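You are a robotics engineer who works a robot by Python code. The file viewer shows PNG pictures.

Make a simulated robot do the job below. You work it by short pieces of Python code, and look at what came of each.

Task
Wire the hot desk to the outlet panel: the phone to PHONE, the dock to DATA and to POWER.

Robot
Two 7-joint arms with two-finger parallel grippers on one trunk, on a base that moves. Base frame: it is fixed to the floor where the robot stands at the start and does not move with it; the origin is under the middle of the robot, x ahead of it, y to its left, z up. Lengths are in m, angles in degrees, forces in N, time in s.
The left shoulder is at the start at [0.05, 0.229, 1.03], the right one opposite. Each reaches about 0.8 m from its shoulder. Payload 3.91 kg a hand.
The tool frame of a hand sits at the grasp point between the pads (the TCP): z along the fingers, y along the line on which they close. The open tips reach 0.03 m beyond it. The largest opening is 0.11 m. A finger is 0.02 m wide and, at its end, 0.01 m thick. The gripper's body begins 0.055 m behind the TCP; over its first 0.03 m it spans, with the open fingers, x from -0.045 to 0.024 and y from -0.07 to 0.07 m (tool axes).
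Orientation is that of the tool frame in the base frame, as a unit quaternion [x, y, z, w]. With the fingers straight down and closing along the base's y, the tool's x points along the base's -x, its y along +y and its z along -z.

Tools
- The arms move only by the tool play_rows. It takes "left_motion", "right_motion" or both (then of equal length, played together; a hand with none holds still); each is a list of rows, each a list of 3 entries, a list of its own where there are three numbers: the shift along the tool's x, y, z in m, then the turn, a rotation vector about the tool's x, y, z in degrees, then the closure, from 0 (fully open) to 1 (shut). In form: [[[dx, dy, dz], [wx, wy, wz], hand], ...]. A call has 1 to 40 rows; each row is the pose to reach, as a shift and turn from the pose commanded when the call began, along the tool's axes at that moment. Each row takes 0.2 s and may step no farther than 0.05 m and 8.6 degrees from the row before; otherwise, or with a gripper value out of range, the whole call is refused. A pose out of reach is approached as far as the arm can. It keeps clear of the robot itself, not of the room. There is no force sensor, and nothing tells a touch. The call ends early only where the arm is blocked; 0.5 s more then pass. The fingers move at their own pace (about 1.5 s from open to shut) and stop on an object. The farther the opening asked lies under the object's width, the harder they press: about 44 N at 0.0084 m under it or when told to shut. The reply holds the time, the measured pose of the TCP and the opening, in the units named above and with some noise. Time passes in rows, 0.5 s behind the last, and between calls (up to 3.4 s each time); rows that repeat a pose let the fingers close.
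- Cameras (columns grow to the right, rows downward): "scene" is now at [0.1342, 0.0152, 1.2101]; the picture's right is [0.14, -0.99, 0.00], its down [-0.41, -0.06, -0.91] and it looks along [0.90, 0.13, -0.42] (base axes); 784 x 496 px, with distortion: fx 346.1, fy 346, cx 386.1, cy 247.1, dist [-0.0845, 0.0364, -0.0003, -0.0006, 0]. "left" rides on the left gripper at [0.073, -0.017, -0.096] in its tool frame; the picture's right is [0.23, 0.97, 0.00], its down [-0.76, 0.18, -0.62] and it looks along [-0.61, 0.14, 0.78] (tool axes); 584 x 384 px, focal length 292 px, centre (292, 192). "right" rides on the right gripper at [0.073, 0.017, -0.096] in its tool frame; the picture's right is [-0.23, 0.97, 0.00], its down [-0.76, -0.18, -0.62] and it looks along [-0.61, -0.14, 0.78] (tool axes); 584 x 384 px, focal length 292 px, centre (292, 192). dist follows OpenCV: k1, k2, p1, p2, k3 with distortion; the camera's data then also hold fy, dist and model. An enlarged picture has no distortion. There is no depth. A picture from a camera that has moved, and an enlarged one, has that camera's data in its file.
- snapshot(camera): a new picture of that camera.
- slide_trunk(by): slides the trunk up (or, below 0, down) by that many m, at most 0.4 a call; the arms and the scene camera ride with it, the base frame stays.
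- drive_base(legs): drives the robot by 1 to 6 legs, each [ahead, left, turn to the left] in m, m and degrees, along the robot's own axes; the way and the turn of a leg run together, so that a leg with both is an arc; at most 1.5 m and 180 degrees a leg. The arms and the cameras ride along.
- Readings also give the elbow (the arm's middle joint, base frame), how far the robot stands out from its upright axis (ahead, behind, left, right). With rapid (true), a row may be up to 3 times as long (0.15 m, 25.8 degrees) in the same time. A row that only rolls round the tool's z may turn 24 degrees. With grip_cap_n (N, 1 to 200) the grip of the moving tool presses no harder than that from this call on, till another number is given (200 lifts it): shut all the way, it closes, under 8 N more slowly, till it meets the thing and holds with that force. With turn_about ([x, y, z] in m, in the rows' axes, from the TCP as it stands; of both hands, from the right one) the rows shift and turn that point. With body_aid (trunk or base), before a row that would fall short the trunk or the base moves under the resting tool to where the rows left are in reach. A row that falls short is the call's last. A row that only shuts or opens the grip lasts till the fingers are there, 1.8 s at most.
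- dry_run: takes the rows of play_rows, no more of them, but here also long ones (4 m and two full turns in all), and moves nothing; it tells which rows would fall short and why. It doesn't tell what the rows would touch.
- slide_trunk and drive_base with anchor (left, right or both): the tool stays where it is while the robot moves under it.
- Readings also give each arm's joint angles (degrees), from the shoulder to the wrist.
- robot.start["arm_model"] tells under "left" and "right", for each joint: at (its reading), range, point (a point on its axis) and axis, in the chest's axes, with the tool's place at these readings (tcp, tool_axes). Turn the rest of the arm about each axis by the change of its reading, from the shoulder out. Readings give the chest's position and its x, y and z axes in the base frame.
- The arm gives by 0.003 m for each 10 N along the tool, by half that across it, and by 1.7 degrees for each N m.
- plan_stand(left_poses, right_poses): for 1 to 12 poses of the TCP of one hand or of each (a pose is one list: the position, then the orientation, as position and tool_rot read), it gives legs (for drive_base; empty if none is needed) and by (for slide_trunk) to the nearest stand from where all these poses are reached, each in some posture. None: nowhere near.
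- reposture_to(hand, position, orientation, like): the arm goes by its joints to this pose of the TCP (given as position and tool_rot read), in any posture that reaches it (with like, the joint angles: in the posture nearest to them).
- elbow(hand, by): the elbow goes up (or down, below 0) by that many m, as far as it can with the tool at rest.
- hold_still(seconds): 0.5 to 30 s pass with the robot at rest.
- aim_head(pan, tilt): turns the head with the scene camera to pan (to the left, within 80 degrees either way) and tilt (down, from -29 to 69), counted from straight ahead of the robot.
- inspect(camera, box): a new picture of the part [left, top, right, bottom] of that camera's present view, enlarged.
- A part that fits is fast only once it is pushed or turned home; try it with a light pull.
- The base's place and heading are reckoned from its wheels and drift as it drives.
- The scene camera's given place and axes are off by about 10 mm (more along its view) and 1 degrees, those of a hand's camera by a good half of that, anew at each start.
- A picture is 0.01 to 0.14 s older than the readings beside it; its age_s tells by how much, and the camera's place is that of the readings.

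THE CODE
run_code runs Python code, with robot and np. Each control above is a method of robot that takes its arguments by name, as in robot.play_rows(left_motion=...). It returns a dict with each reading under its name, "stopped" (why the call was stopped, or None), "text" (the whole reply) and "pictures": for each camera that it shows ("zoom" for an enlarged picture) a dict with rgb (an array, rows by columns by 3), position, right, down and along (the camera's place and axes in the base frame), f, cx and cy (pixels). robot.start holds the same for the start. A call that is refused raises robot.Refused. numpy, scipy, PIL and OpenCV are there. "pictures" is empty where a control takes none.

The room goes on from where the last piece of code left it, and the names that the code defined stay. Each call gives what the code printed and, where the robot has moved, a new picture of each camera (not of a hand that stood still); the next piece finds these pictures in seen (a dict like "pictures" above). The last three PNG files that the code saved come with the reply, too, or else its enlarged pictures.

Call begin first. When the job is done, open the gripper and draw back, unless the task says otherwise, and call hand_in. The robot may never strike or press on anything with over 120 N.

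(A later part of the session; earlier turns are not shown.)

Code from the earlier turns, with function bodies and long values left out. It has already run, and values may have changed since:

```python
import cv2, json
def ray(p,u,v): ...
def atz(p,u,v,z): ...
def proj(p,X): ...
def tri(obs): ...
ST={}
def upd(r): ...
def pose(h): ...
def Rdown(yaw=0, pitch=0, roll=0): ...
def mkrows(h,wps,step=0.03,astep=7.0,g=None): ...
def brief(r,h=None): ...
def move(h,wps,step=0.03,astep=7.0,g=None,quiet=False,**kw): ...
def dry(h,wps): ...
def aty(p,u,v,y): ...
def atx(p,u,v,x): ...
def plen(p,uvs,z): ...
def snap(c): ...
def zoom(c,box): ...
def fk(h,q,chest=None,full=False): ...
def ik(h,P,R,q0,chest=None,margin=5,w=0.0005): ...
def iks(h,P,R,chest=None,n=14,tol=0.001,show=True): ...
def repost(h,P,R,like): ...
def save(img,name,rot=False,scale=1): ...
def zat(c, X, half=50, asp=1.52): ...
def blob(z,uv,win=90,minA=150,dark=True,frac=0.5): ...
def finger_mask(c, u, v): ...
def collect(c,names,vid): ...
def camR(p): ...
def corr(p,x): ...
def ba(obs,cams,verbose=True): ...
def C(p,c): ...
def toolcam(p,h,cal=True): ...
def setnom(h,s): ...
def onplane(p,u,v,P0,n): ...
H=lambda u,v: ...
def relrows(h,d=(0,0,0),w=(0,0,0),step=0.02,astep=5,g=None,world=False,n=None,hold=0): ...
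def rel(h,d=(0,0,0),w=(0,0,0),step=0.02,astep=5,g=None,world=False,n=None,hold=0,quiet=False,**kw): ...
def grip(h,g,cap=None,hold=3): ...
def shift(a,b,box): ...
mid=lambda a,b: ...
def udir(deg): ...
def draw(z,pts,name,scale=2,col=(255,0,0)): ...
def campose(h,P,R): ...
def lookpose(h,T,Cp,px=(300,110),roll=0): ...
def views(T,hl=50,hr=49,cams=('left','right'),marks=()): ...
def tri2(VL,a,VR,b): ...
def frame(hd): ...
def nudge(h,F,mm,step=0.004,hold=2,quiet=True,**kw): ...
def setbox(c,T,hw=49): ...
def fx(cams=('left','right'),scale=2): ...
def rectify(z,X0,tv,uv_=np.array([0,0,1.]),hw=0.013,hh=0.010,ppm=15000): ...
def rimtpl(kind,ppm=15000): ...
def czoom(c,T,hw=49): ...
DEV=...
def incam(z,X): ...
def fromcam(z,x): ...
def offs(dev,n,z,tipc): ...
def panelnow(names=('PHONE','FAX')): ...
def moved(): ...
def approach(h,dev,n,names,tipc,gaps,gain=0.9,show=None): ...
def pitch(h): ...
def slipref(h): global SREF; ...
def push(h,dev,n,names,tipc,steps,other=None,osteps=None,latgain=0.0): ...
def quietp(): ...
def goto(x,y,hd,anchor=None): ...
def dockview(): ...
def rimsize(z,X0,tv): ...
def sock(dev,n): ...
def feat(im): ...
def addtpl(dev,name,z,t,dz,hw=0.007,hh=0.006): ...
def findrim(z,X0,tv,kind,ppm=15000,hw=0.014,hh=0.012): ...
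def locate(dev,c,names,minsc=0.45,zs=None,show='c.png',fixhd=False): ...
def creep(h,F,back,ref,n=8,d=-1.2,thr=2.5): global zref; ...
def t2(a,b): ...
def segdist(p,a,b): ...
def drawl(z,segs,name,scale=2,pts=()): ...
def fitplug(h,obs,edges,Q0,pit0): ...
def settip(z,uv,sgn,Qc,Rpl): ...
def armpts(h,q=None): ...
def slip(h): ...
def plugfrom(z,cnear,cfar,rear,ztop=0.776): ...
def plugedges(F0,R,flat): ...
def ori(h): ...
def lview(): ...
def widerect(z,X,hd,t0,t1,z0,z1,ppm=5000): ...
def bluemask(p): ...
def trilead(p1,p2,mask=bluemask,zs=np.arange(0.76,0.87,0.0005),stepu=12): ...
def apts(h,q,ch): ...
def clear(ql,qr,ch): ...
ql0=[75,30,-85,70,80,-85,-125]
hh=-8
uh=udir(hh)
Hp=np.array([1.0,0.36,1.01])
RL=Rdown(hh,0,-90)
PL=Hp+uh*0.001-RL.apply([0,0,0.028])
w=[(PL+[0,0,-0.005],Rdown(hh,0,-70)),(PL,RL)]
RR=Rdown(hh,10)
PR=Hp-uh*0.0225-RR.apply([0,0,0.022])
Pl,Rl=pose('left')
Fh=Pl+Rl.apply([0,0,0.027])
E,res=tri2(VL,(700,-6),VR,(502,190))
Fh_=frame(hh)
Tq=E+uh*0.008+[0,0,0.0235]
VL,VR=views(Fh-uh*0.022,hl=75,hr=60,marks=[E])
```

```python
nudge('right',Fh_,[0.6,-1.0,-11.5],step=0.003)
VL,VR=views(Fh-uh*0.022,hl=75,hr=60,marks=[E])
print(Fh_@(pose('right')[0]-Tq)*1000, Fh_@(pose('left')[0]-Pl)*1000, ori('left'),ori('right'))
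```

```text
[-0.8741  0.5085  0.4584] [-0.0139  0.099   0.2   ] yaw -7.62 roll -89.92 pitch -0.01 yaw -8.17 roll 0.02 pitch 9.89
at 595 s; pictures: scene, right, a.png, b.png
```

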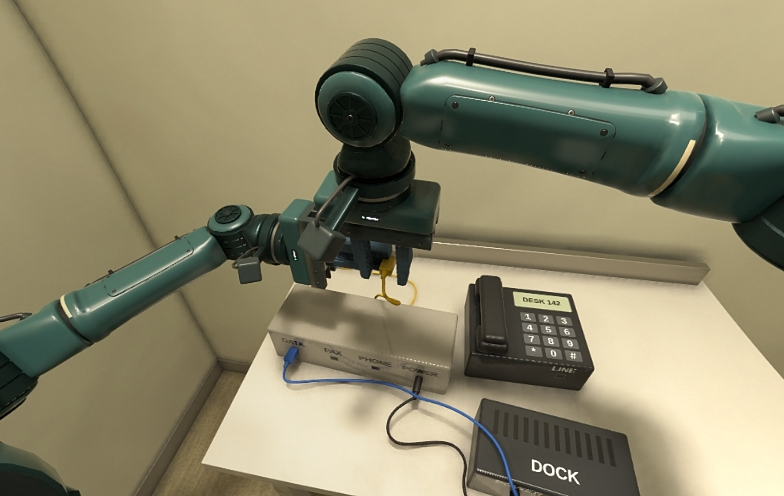

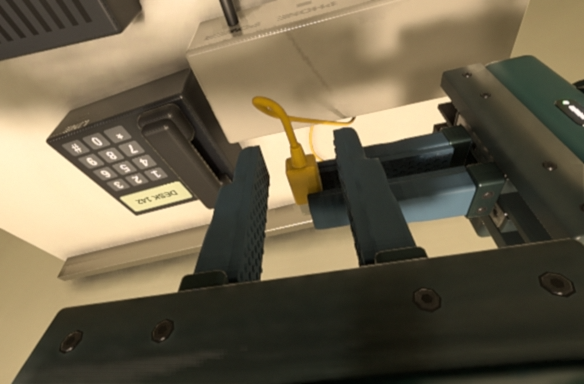

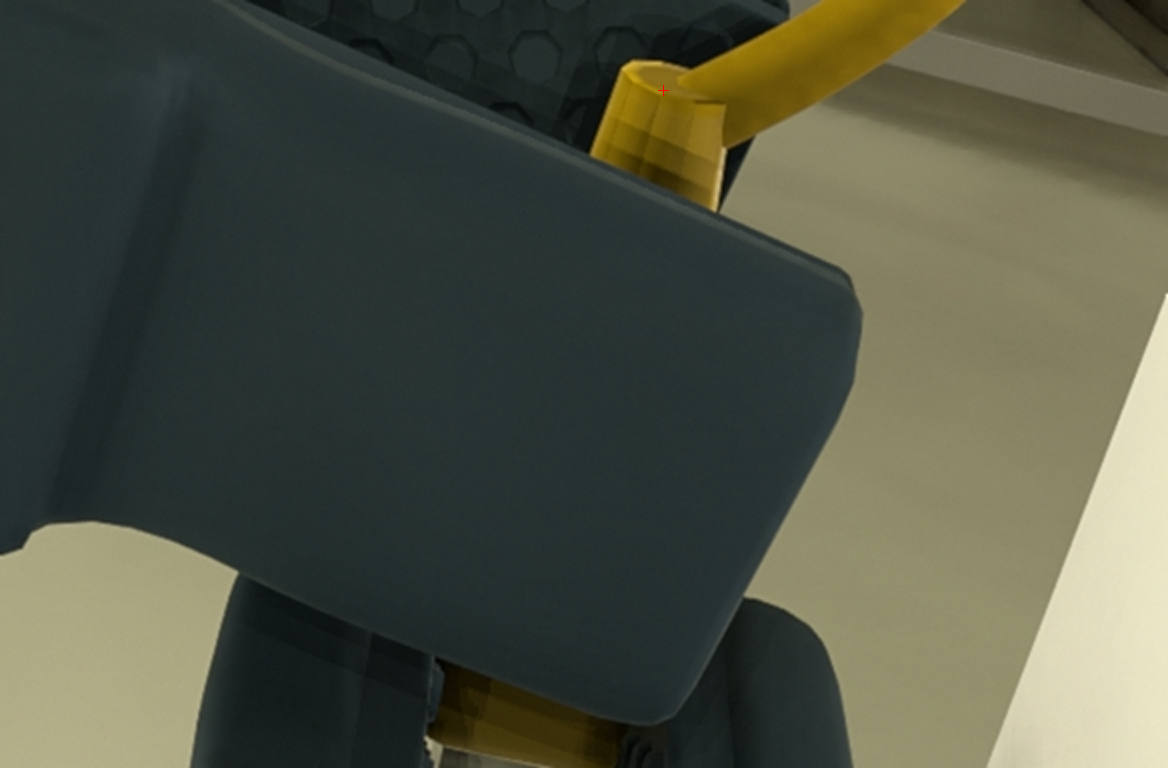

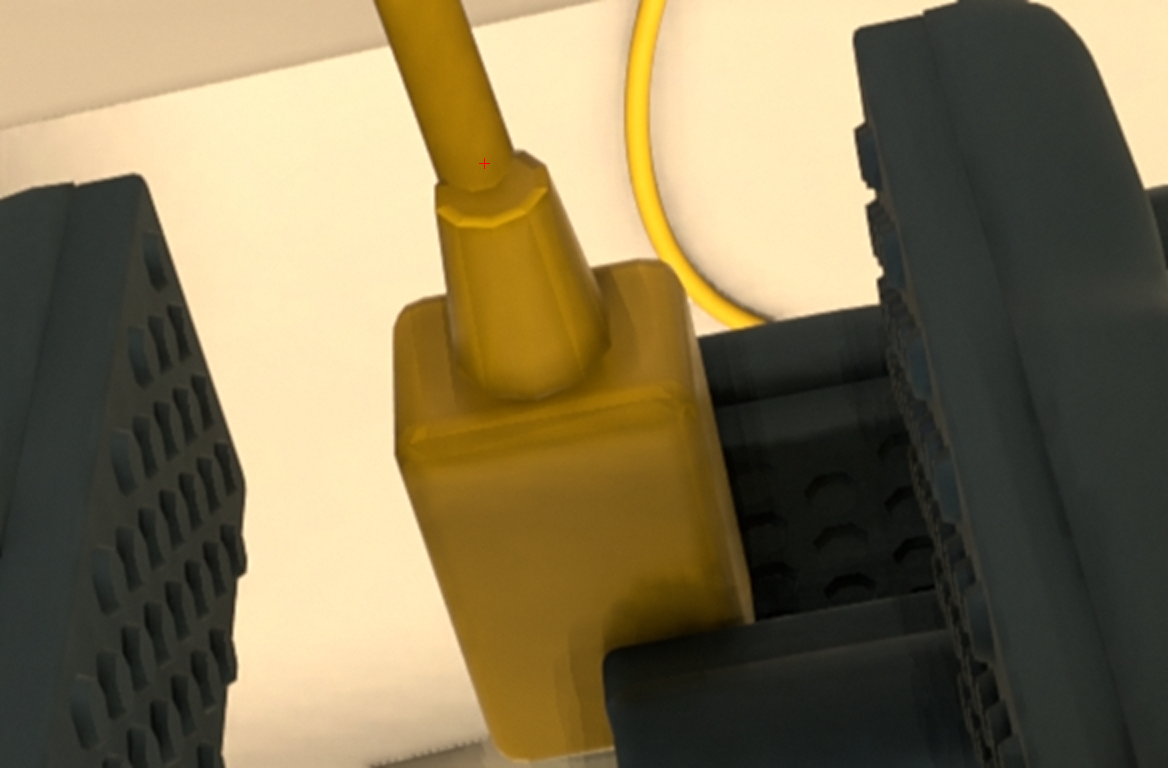

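```python
nudge('right',Fh_,[1.0,0,0])
grip('right',1.0,cap=200,hold=4)
grip('left',0.7,hold=3)
rel('left',udir(hh+90)*0.06,world=True,step=0.015)
upd(robot.hold_still(seconds=0.5))
Pr,Rr=pose('right'); Tq=Pr+uh*0.0395+[0,0,-0.0235]
VL,VR=views(Tq-uh*0.008,hl=49,hr=49,marks=[Tq])
```

```text
right [0.9707, 0.3638, 1.0341] [0.067, 0.994, -0.006, 0.089] w 0.0138 q [100.7, -3.5, -85.5, 85.1, 90.1, -94.3, 88.2] el [0.8726, 0.0752, 1.191]
t 597.2 stopped None base [0.5502, 0.3137, -8.2] chest [0.5485, 0.3135, 1.1332]
left [1.0041, 0.3879, 1.0105] [0.047, 0.706, -0.705, -0.048] w 0.0328 q [35.8, 53.9, -40.3, 100.8, 147.9, -58.0, 7.8] el [0.7869, 0.7561, 0.988]
t 598.6 stopped None base [0.5502, 0.3137, -8.2] chest [0.5485, 0.3135, 1.1332]
left [1.0136, 0.4479, 1.0103] [0.046, 0.707, -0.705, -0.048] w 0.0328 q [28.2, 54.8, -27.3, 95.9, 146.8, -69.4, 8.9] el [0.77, 0.764, 0.9763]
t 600.1 stopped None base [0.5502, 0.3137, -8.2] chest [0.5485, 0.3134, 1.1337]
at 601 s; pictures: scene, right, left, a.png, b.png
```

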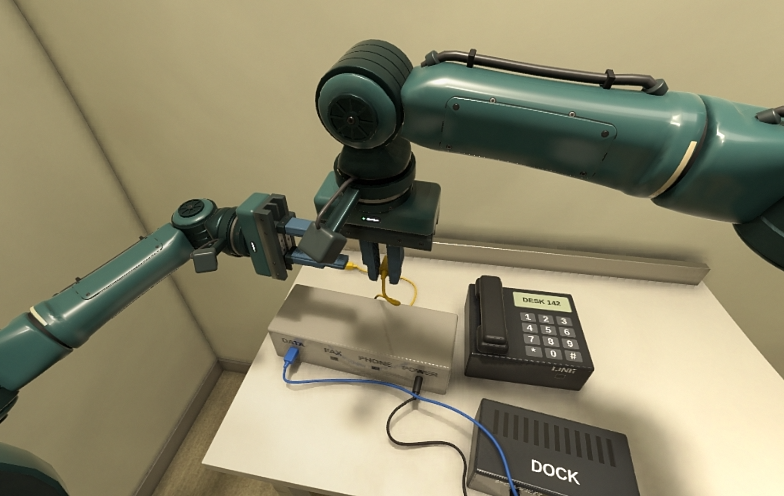

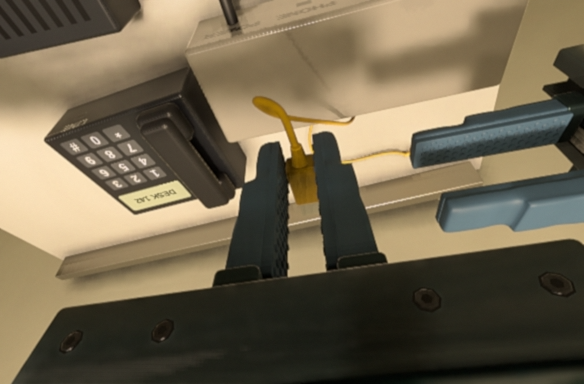

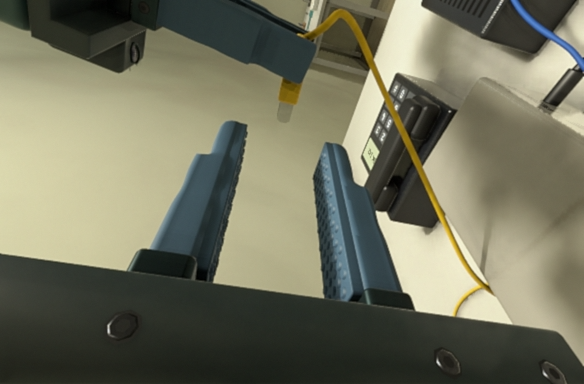

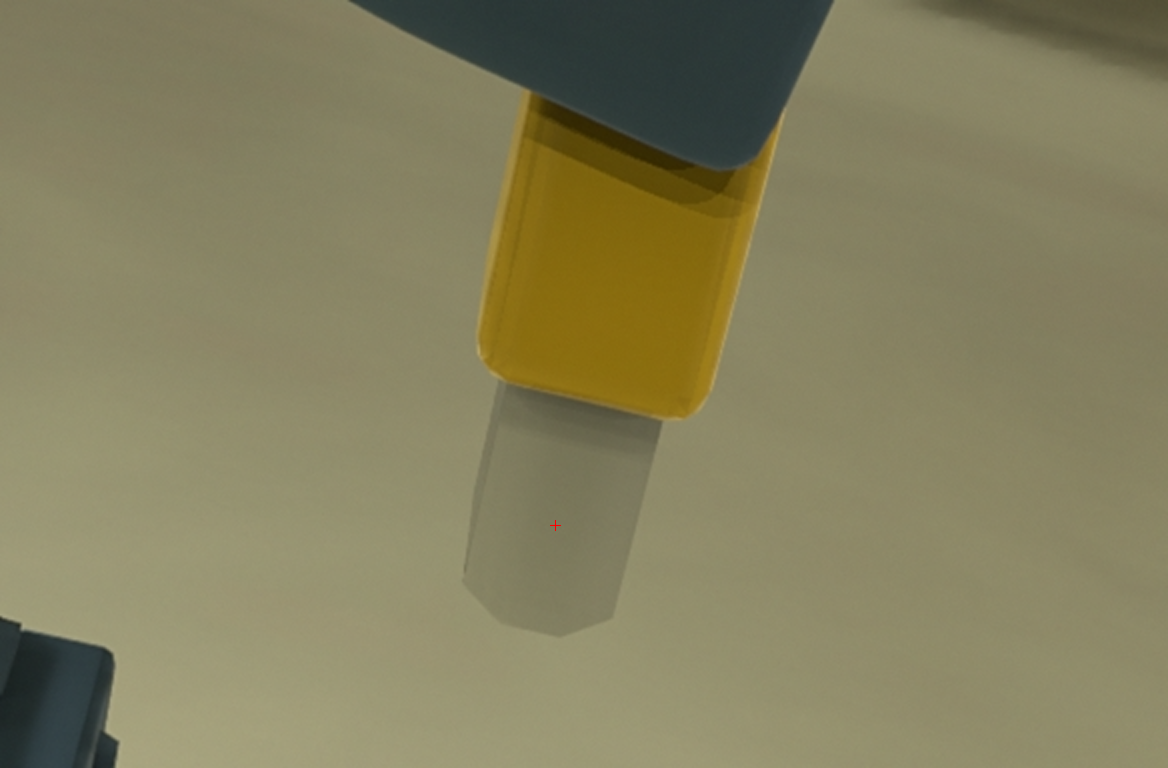

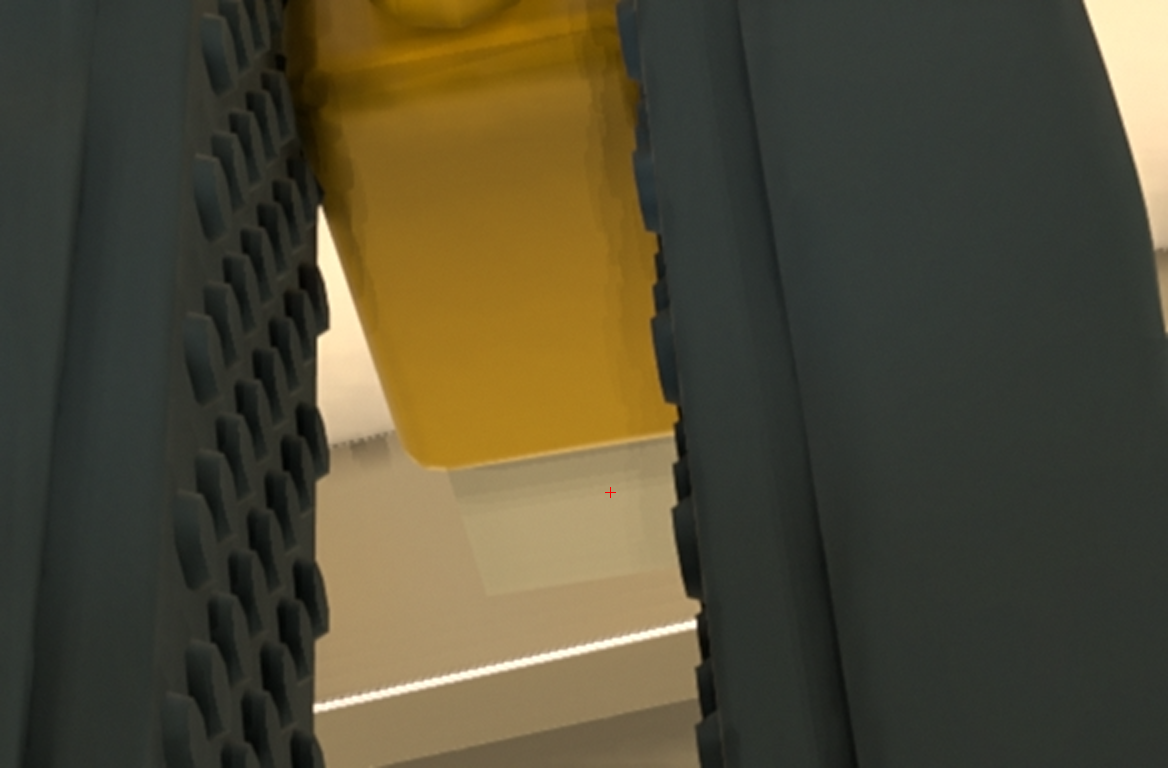

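```python
Qc,Rpl,gp=fitplug('right',[(VL,(464,580),(1,1)),(VL,(613,617),(1,-1)),(VR,(487,596),(-1,1))],[(VL,(661,422),(1,-1)),(VL,(509,385),(1,1))],Tq,10)
TIPC=settip(VR,(487,596),(-1,1),Qc,Rpl); Pr,Rr=pose('right'); TIPT=Rr.inv().apply(Qc+Rpl.apply([0.002,0,0])-Pr); print(TIPC,TIPT)
drawl(VL,plugedges(Qc-Rpl.apply([0.0113,0,0]),Rpl.as_matrix(),True),'a.png'); drawl(VR,plugedges(Qc-Rpl.apply([0.0113,0,0]),Rpl.as_matrix(),True),'b.png')
hd=DEV['panel']['hd']; n_=udir(hd); S=sock('panel','PHONE')
Ri=Rdown(hd,gp+0.7); Pi=S-n_*0.035-Ri.apply(TIPT); print(Pi)
```

```text
Q [1.0114 0.3577 1.0107] in tool [-0.0363 -0.0006  0.0301] grip pitch 10.580761526845576 res [ 1.  -0.5  1.6 -2.1  1.6  4.1 -1.6 -0. ]
[0.0122 0.0106 0.1681] [-0.0383 -0.0006  0.0305]
[0.8965 0.3906 0.8238]
at 601 s; pictures: a.png, b.png
```

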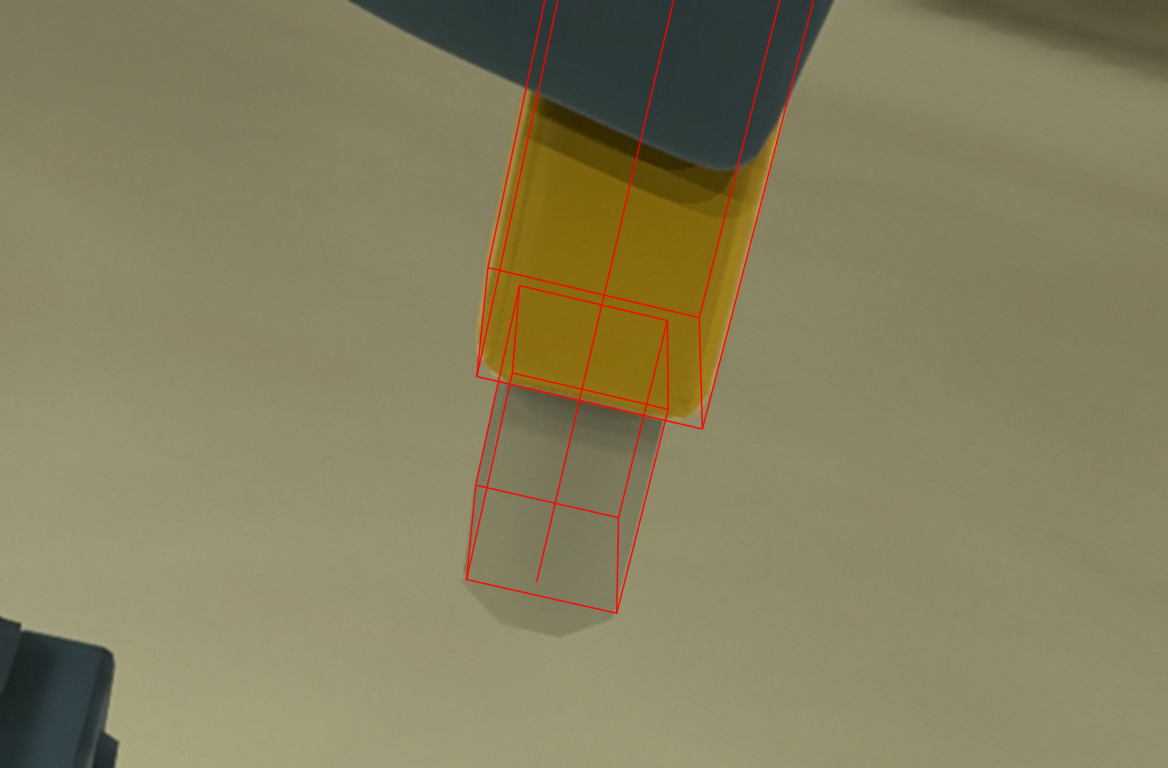

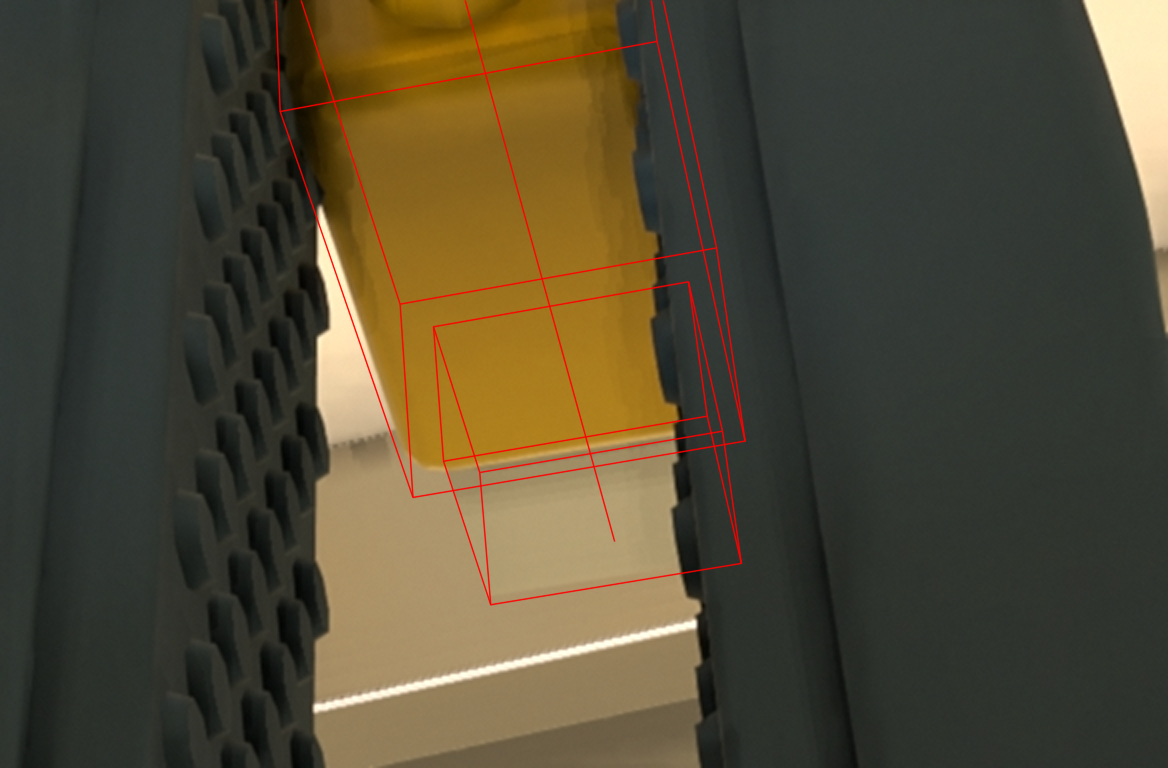

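```python
move('left',[(np.array([1.04,0.52,1.02]),Rdown(hh,0,-70)),(np.array([1.10,0.60,1.03]),Rdown(hh,0,0))],step=0.025,astep=8,g=0.55)
w=[(np.array([0.90,0.42,1.0]),Ri),(np.array([0.865,0.44,0.93]),Ri)]
dry('right',w); move('right',w,step=0.015)
```

```text
left [1.1018, 0.599, 1.0303] [0.072, 0.997, -0.002, 0.0] w 0.0496 q [85.1, 54.9, -66.3, 83.5, 84.9, -109.1, 26.9] el [0.8576, 0.7462, 1.1247]
t 604.1 stopped None base [0.5502, 0.3137, -8.2] chest [0.5499, 0.3148, 1.1308]
every row is in reach
right [0.8648, 0.4397, 0.9284] [0.064, 0.993, -0.004, 0.097] w 0.0136 q [93.1, -16.9, -95.0, 93.2, 82.0, -87.6, 109.9] el [0.8695, 0.1466, 1.1417]
t 607.1 stopped None base [0.5502, 0.3137, -8.2] chest [0.5499, 0.3149, 1.1307]
at 607 s; pictures: scene, right, left
```

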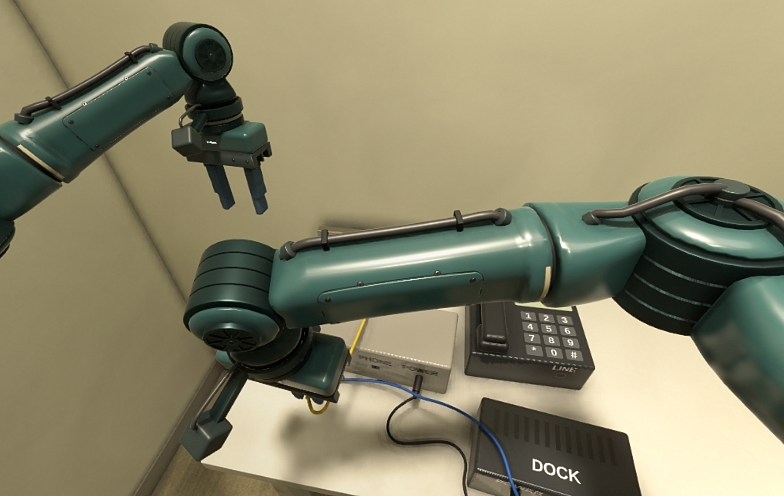

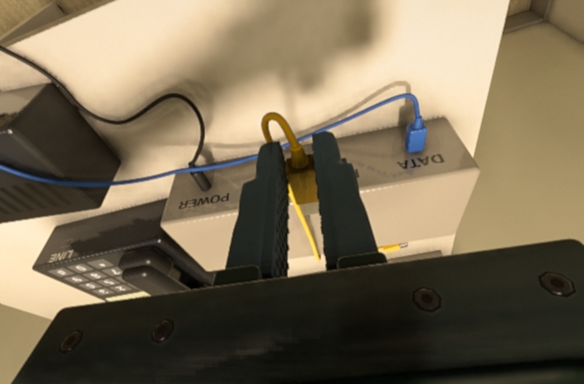

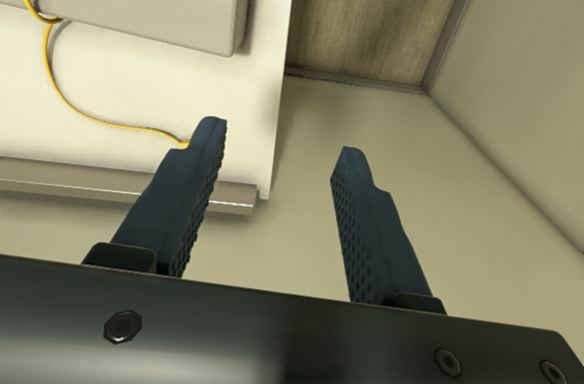

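```python
w=[(np.array([0.875,0.33,0.93]),Ri),(np.array([0.88,0.335,0.885]),Ri)]
move('right',w,step=0.015)
upd(robot.hold_still(seconds=0.5))
zs=locate('panel','right',['PHONE','FAX'])
```

```text
right [0.8798, 0.3366, 0.8861] [0.064, 0.993, -0.008, 0.099] w 0.0136 q [91.1, 1.2, -101.5, 109.5, 76.3, -82.6, 109.4] el [0.8754, 0.0504, 1.1302]
t 609.9 stopped None base [0.5502, 0.3137, -8.2] chest [0.5488, 0.313, 1.1298]
panel [0.9647 0.3106 0.7999] -7.45 [('PHONE', 0.9), ('FAX', 0.9)] res [ 0.  0. -0. -0.]
at 610 s; pictures: scene, right, c.png
```

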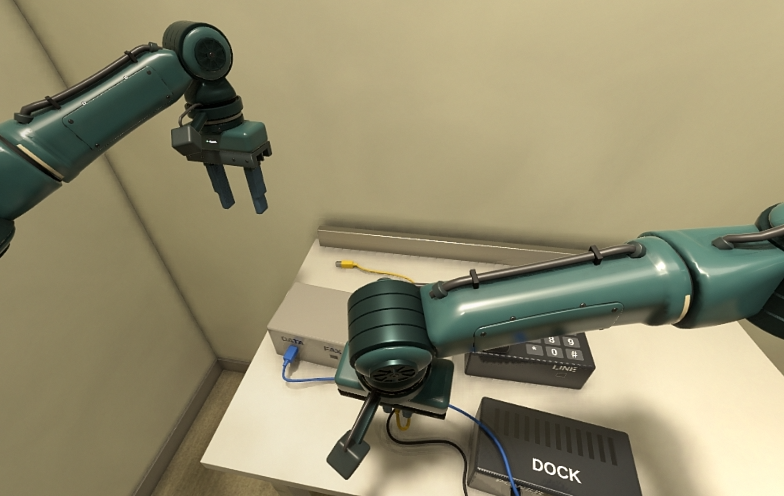

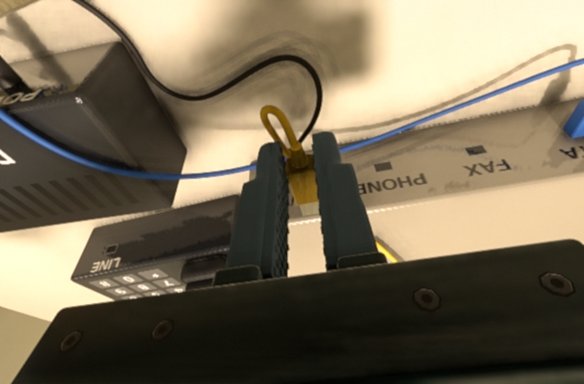

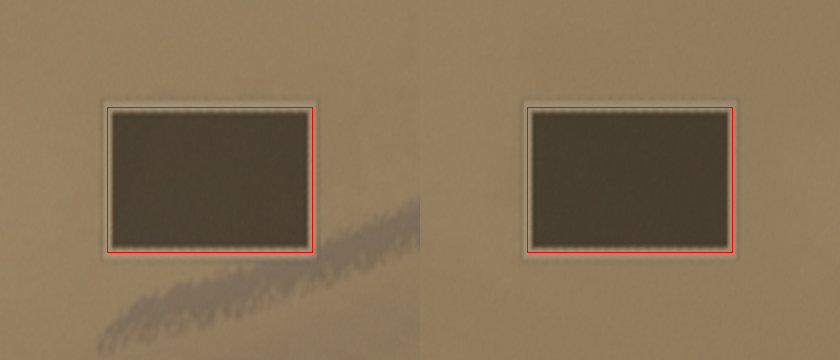

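```python
zF=zs['FAX']; zP=zs['PHONE']
ims=[addtpl('panel','qF',zF,0.1406+0.009,0.0185),addtpl('panel','qX',zF,0.1406-0.009,0.0185)]
save(np.hstack(ims),'c.png')
P,R=lookpose('left',[0.93,0.37,0.83],[1.0,0.70,0.97])
w=[(np.array([1.03,0.62,0.98]),Rdown(-60,10)),(P,R)]
dry('left',w); move('left',w,g=0.0,astep=8)
```

```text
look [0.9752 0.5816 0.9538] [-109.8915   44.9027]
every row is in reach
left [0.9752, 0.5817, 0.9542] [0.758, 0.53, -0.31, 0.219] w 0.1098 q [58.5, 79.2, -61.7, 98.5, 128.6, -84.3, -87.2] el [0.7426, 0.8225, 1.0996]
t 613.8 stopped None base [0.5502, 0.3137, -8.2] chest [0.5495, 0.3137, 1.132]
at 614 s; pictures: scene, left, c.png
```

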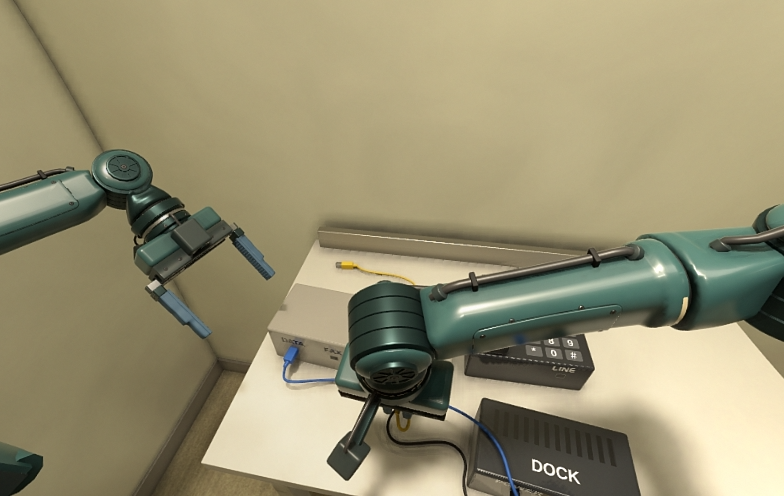

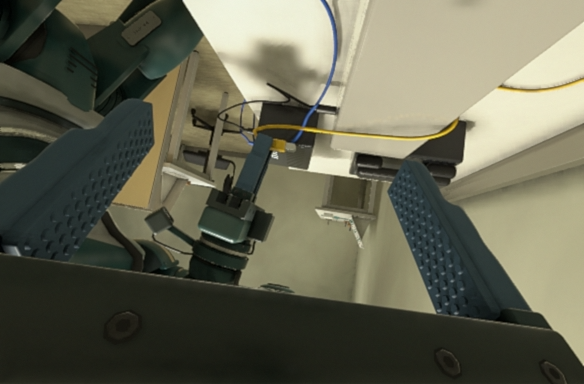

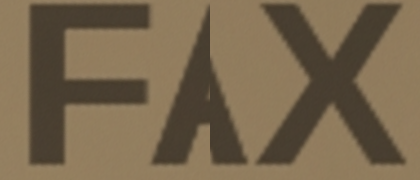

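```python
def up(z,name,scale=2): save(cv2.resize(z['rgb'][::-1,::-1],None,fx=scale,fy=scale,interpolation=cv2.INTER_CUBIC),name)
zl=C(zoom('left',[200,40,480,224]),'left'); up(zl,'a.png')
zr=C(zoom('right',[200,70,450,270]),'right'); up(zr,'b.png')
```

```text
at 614 s; pictures: a.png, b.png
```

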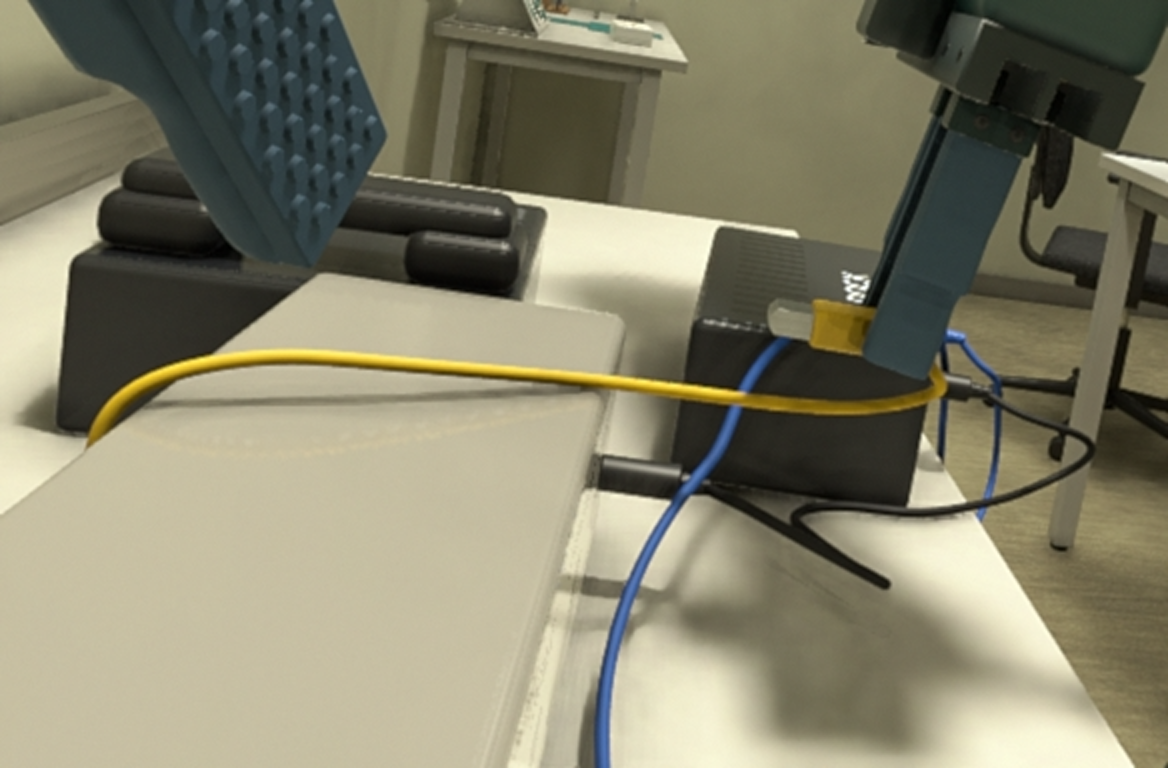

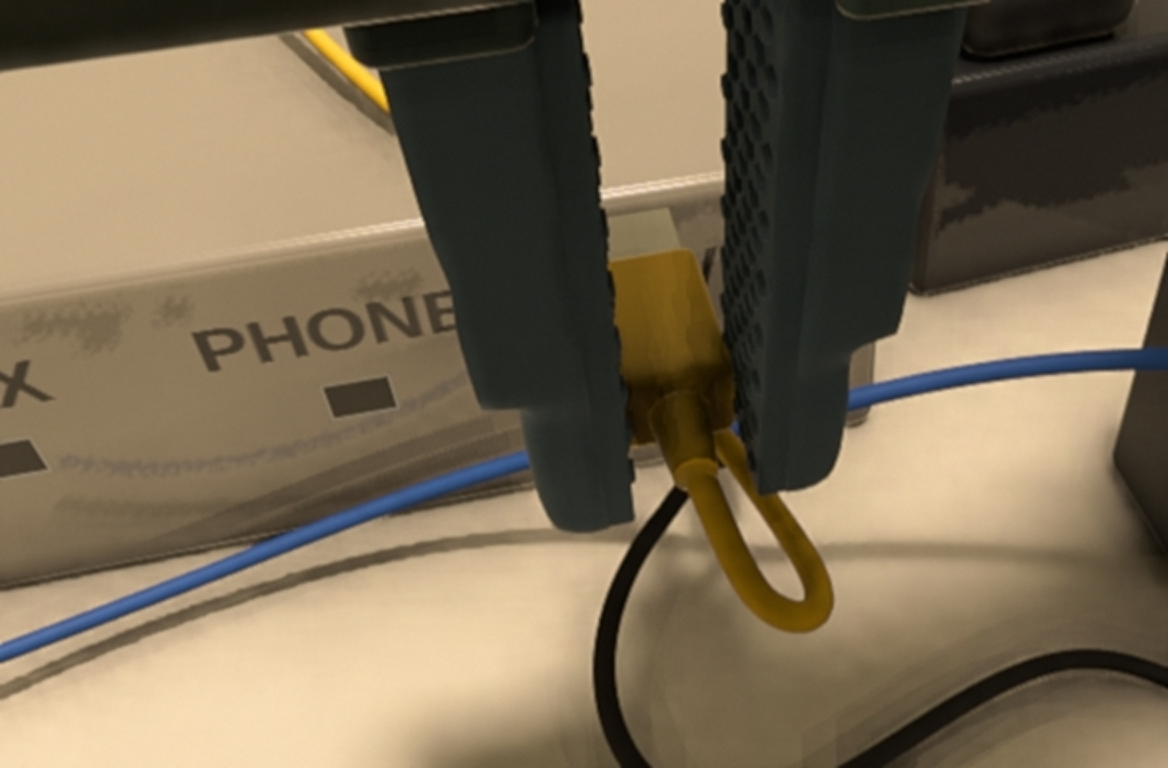

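```python
w=[(np.array([0.885,0.39,0.875]),Ri),(np.array([0.895,0.44,0.862]),Ri),(np.array([0.897,0.44,0.835]),Ri)]
dry('right',w); move('right',w,step=0.01)
zl=C(zoom('left',[200,20,480,204]),'left'); up(zl,'a.png')
zr=C(zoom('right',[150,50,450,270]),'right'); up(zr,'b.png')
```

```text
every row is in reach
right [0.898, 0.4381, 0.8347] [0.064, 0.993, -0.008, 0.099] w 0.0136 q [83.7, -18.0, -106.0, 83.7, 74.1, -78.3, 105.0] el [0.867, 0.1535, 1.0948]
t 617.3 stopped None base [0.5502, 0.3137, -8.2] chest [0.5501, 0.3134, 1.1349]
at 617 s; pictures: scene, right, a.png, b.png
```

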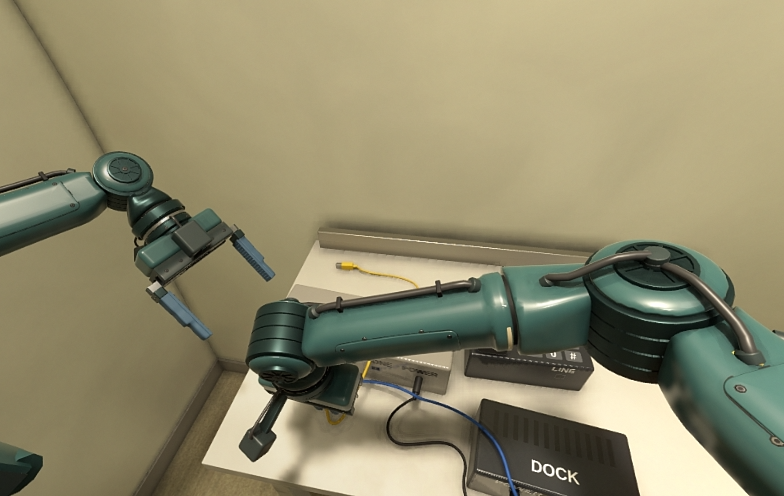

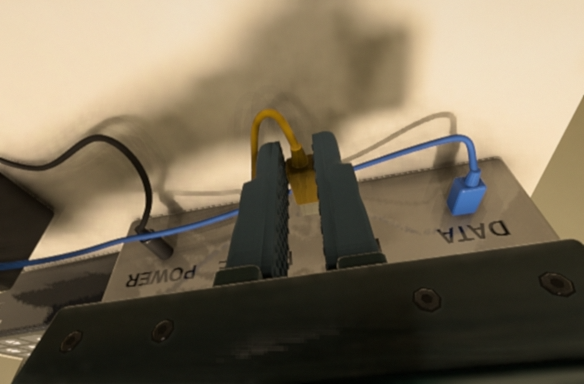

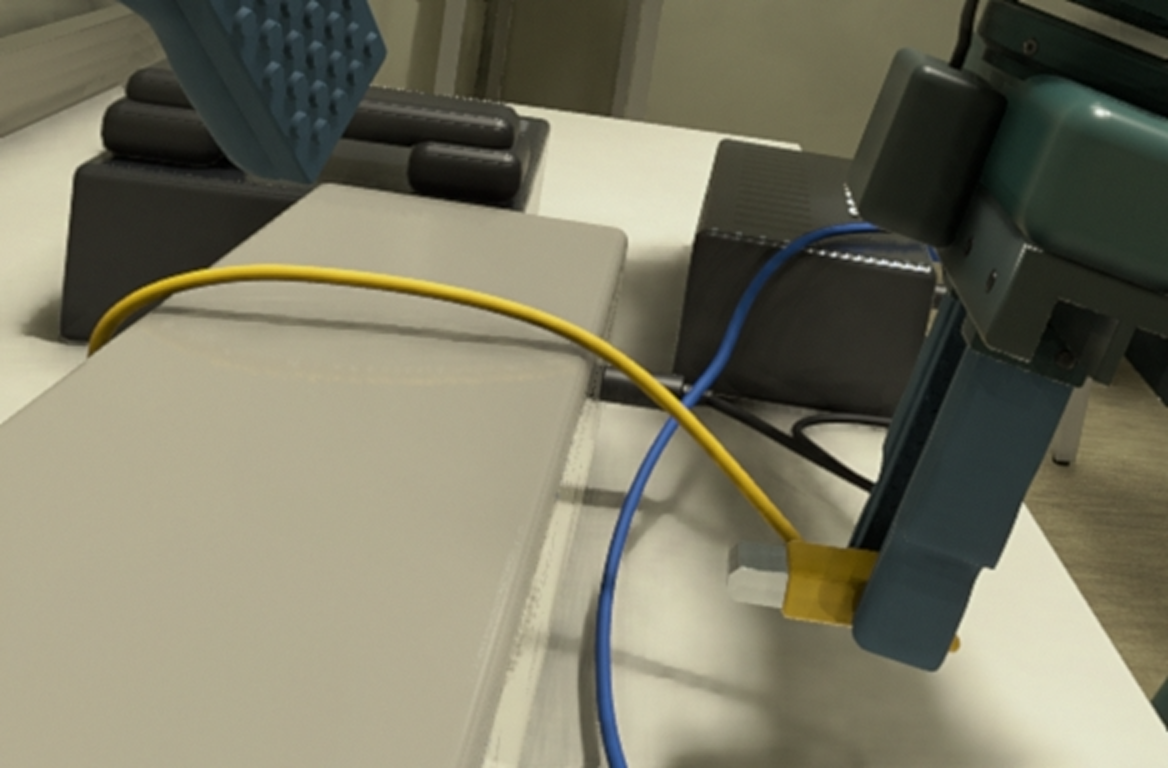

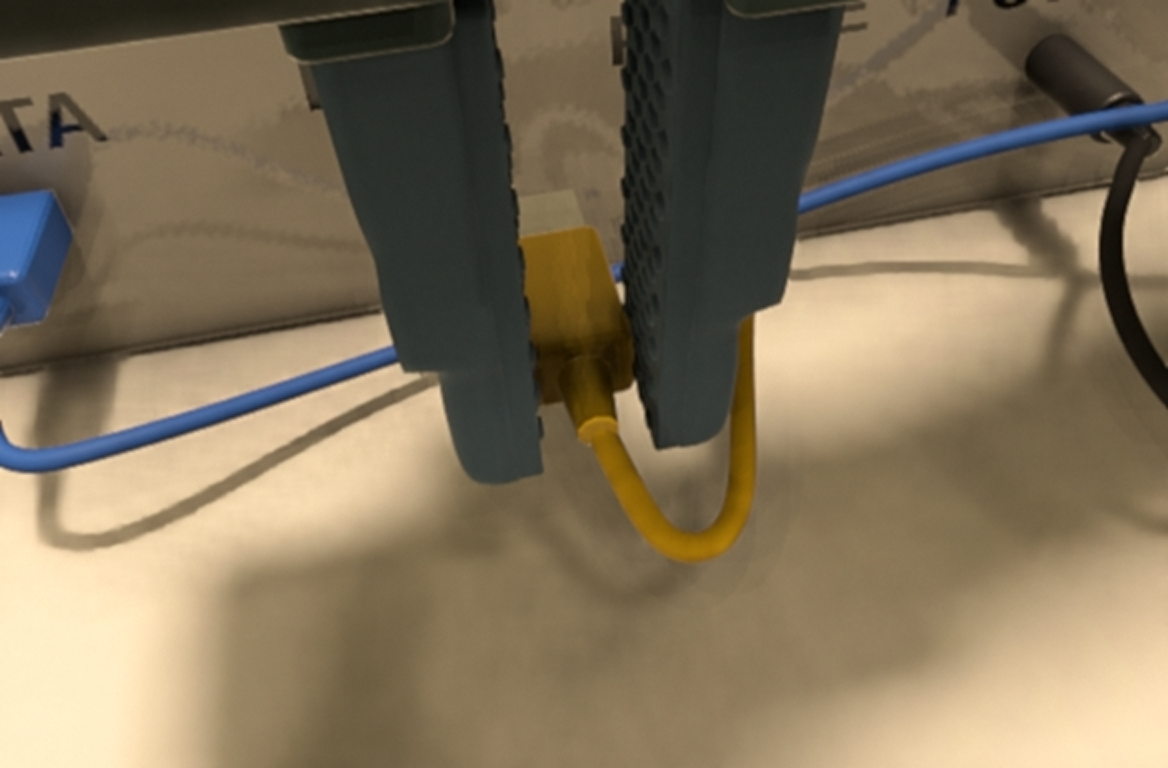

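```python
hd=DEV['panel']['hd']; n_=udir(hd); S=sock('panel','PHONE'); Fp=frame(hd)
Ri=Rdown(hd,gp+0.7); Pi=S-n_*0.022-Ri.apply(TIPT); print(Pi)
move('right',[(Pi+udir(hd+90)*0.045+[0,0,0.003],Ri),(Pi,Ri)],step=0.008)
upd(robot.hold_still(seconds=0.5))
zl=C(zoom('left',[200,20,480,204]),'left'); up(zl,'a.png')
zr=C(zoom('right',[150,50,450,270]),'right'); up(zr,'b.png')
```

```text
[0.9089 0.3893 0.8223]
right [0.907, 0.3893, 0.8236] [0.059, 0.993, -0.003, 0.098] w 0.0136 q [83.5, -9.0, -107.3, 91.9, 71.3, -76.3, 104.6] el [0.8763, 0.1046, 1.0946]
t 619.5 stopped None base [0.5502, 0.3137, -8.2] chest [0.5499, 0.3134, 1.1349]
at 620 s; pictures: scene, right, a.png, b.png
```

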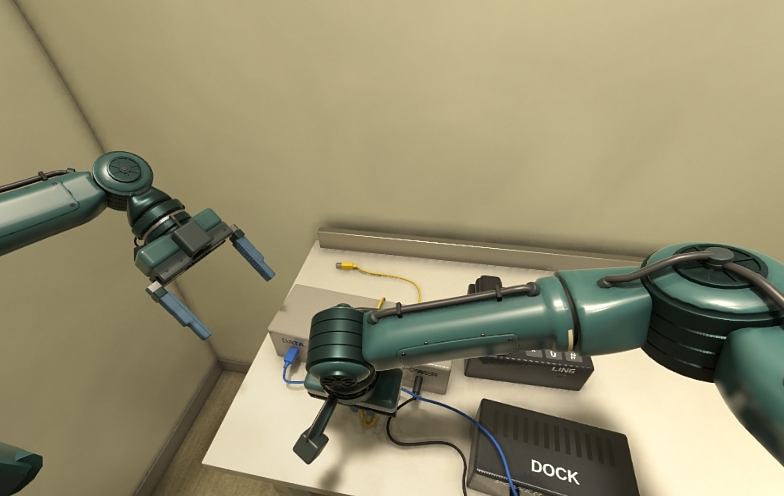

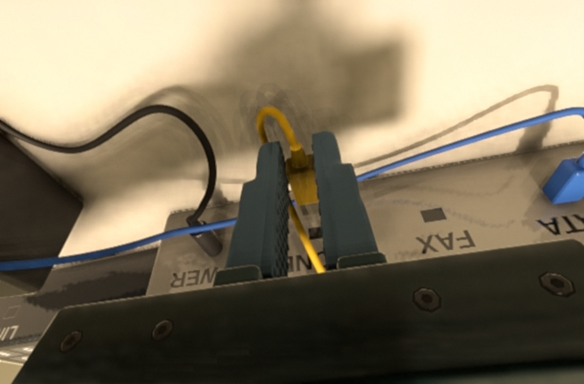

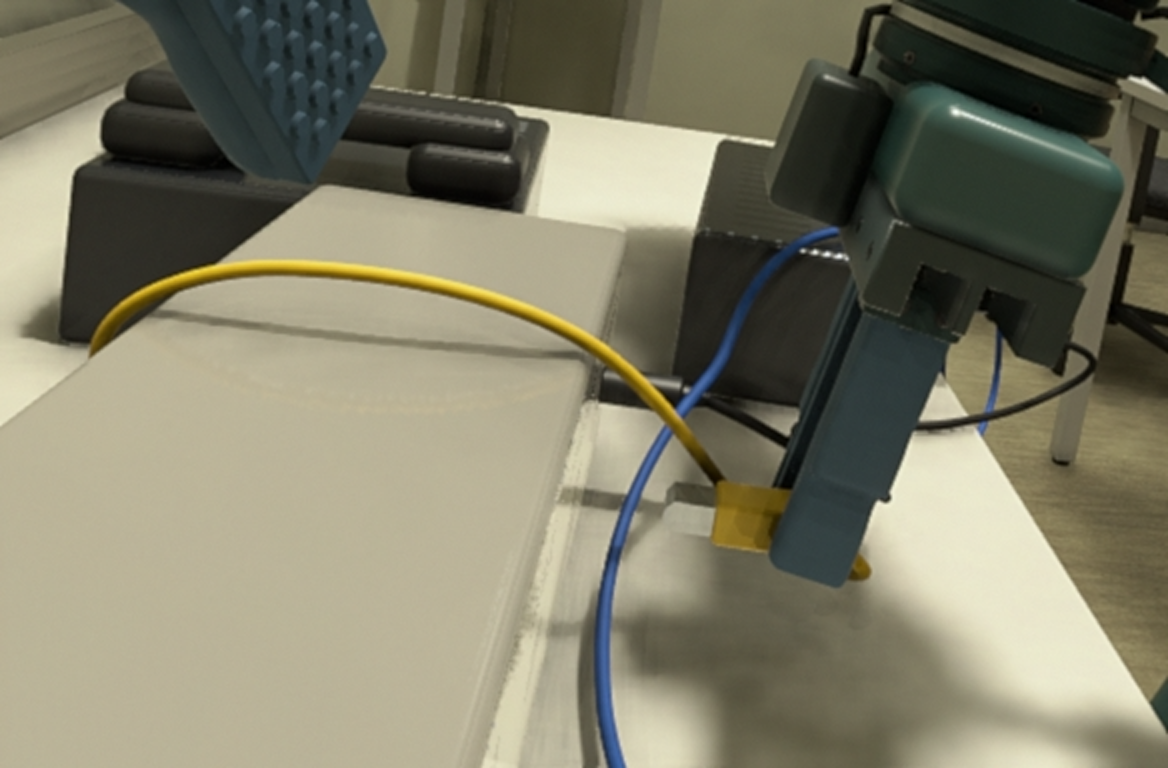

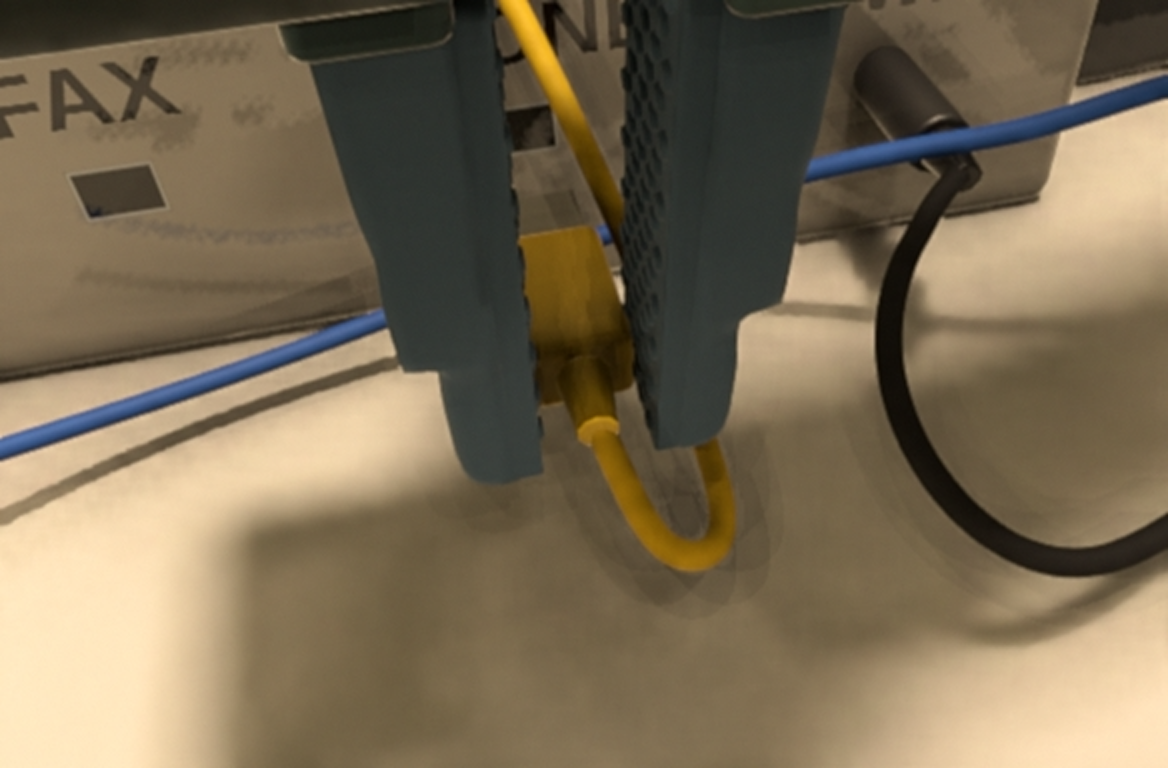

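```python
t_=udir(hd+90); ch=list(ST['chest position'])+[ST['robot x, y, heading'][2]]
RLi=Rdown(hd-180,4); qr=np.array(ST['right_joint angles'])
def PS(n,t,z): return np.r_[(S+n_*n+t_*t)[:2],z]
for P in (PS(0.07,0.09,0.87),PS(0.07,-0.01,0.87),PS(0.06,-0.01,0.87),PS(0.128,0.0,0.822)):
    ql,el=ik('left',P,RLi,ql0,ch); print(P,ql.round(0),round(el,4),clear(ql,qr,ch))
w=[(np.array([1.05,0.60,0.98]),Rdown(-130,20)),(PS(0.075,0.12,0.93),RLi),(PS(0.07,0.09,0.90),RLi)]
dry('left',w)
```

```text
[1.0549 0.4604 0.87  ] [  84.   44.  -96.   93.   88.  -83. -130.] 0.0 (np.float64(0.209), np.float64(0.209))
[1.0419 0.3613 0.87  ] [  85.   29.  -97.   89.   90.  -83. -120.] 0.0 (np.float64(0.168), np.float64(0.168))
[1.032  0.3626 0.87  ] [  86.   30.  -97.   92.   89.  -82. -118.] 0.0 (np.float64(0.162), np.float64(0.162))
[1.1007 0.3637 0.822 ] [  78.   23.  -93.   69.   86.  -81. -133.] 0.0 (np.float64(0.177), np.float64(0.177))
every row is in reach
at 620 s; pictures: scene
```

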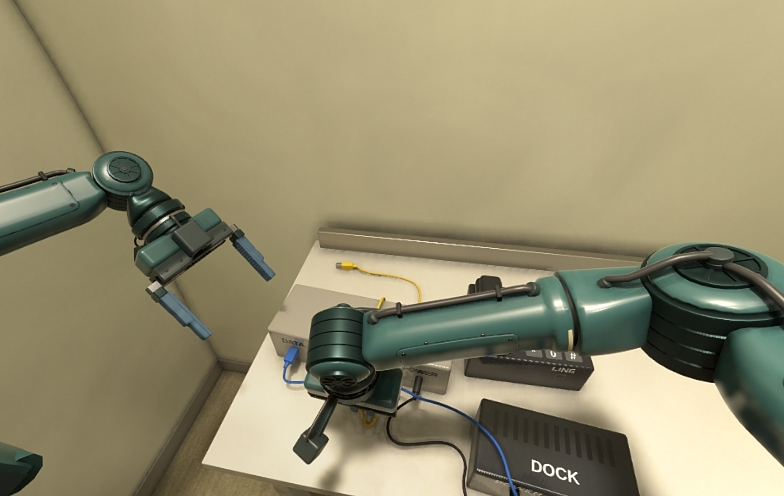

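```python
w=[(np.array([1.05,0.60,0.98]),Rdown(-130,20)),(PS(0.075,0.12,0.93),RLi),(PS(0.06,0.075,0.90),RLi),(PS(0.06,0.075,0.873),RLi)]
move('left',w,g=0.55,step=0.02,astep=8)
```

```text
left [1.0428, 0.4478, 0.8735] [0.997, -0.063, -0.037, -0.001] w 0.0494 q [70.2, 42.5, -75.2, 95.4, 79.1, -95.0, -128.2] el [0.8867, 0.6922, 1.0537]
t 624.0 stopped None base [0.5502, 0.3137, -8.2] chest [0.549, 0.3137, 1.1307]
at 624 s; pictures: scene, left
```

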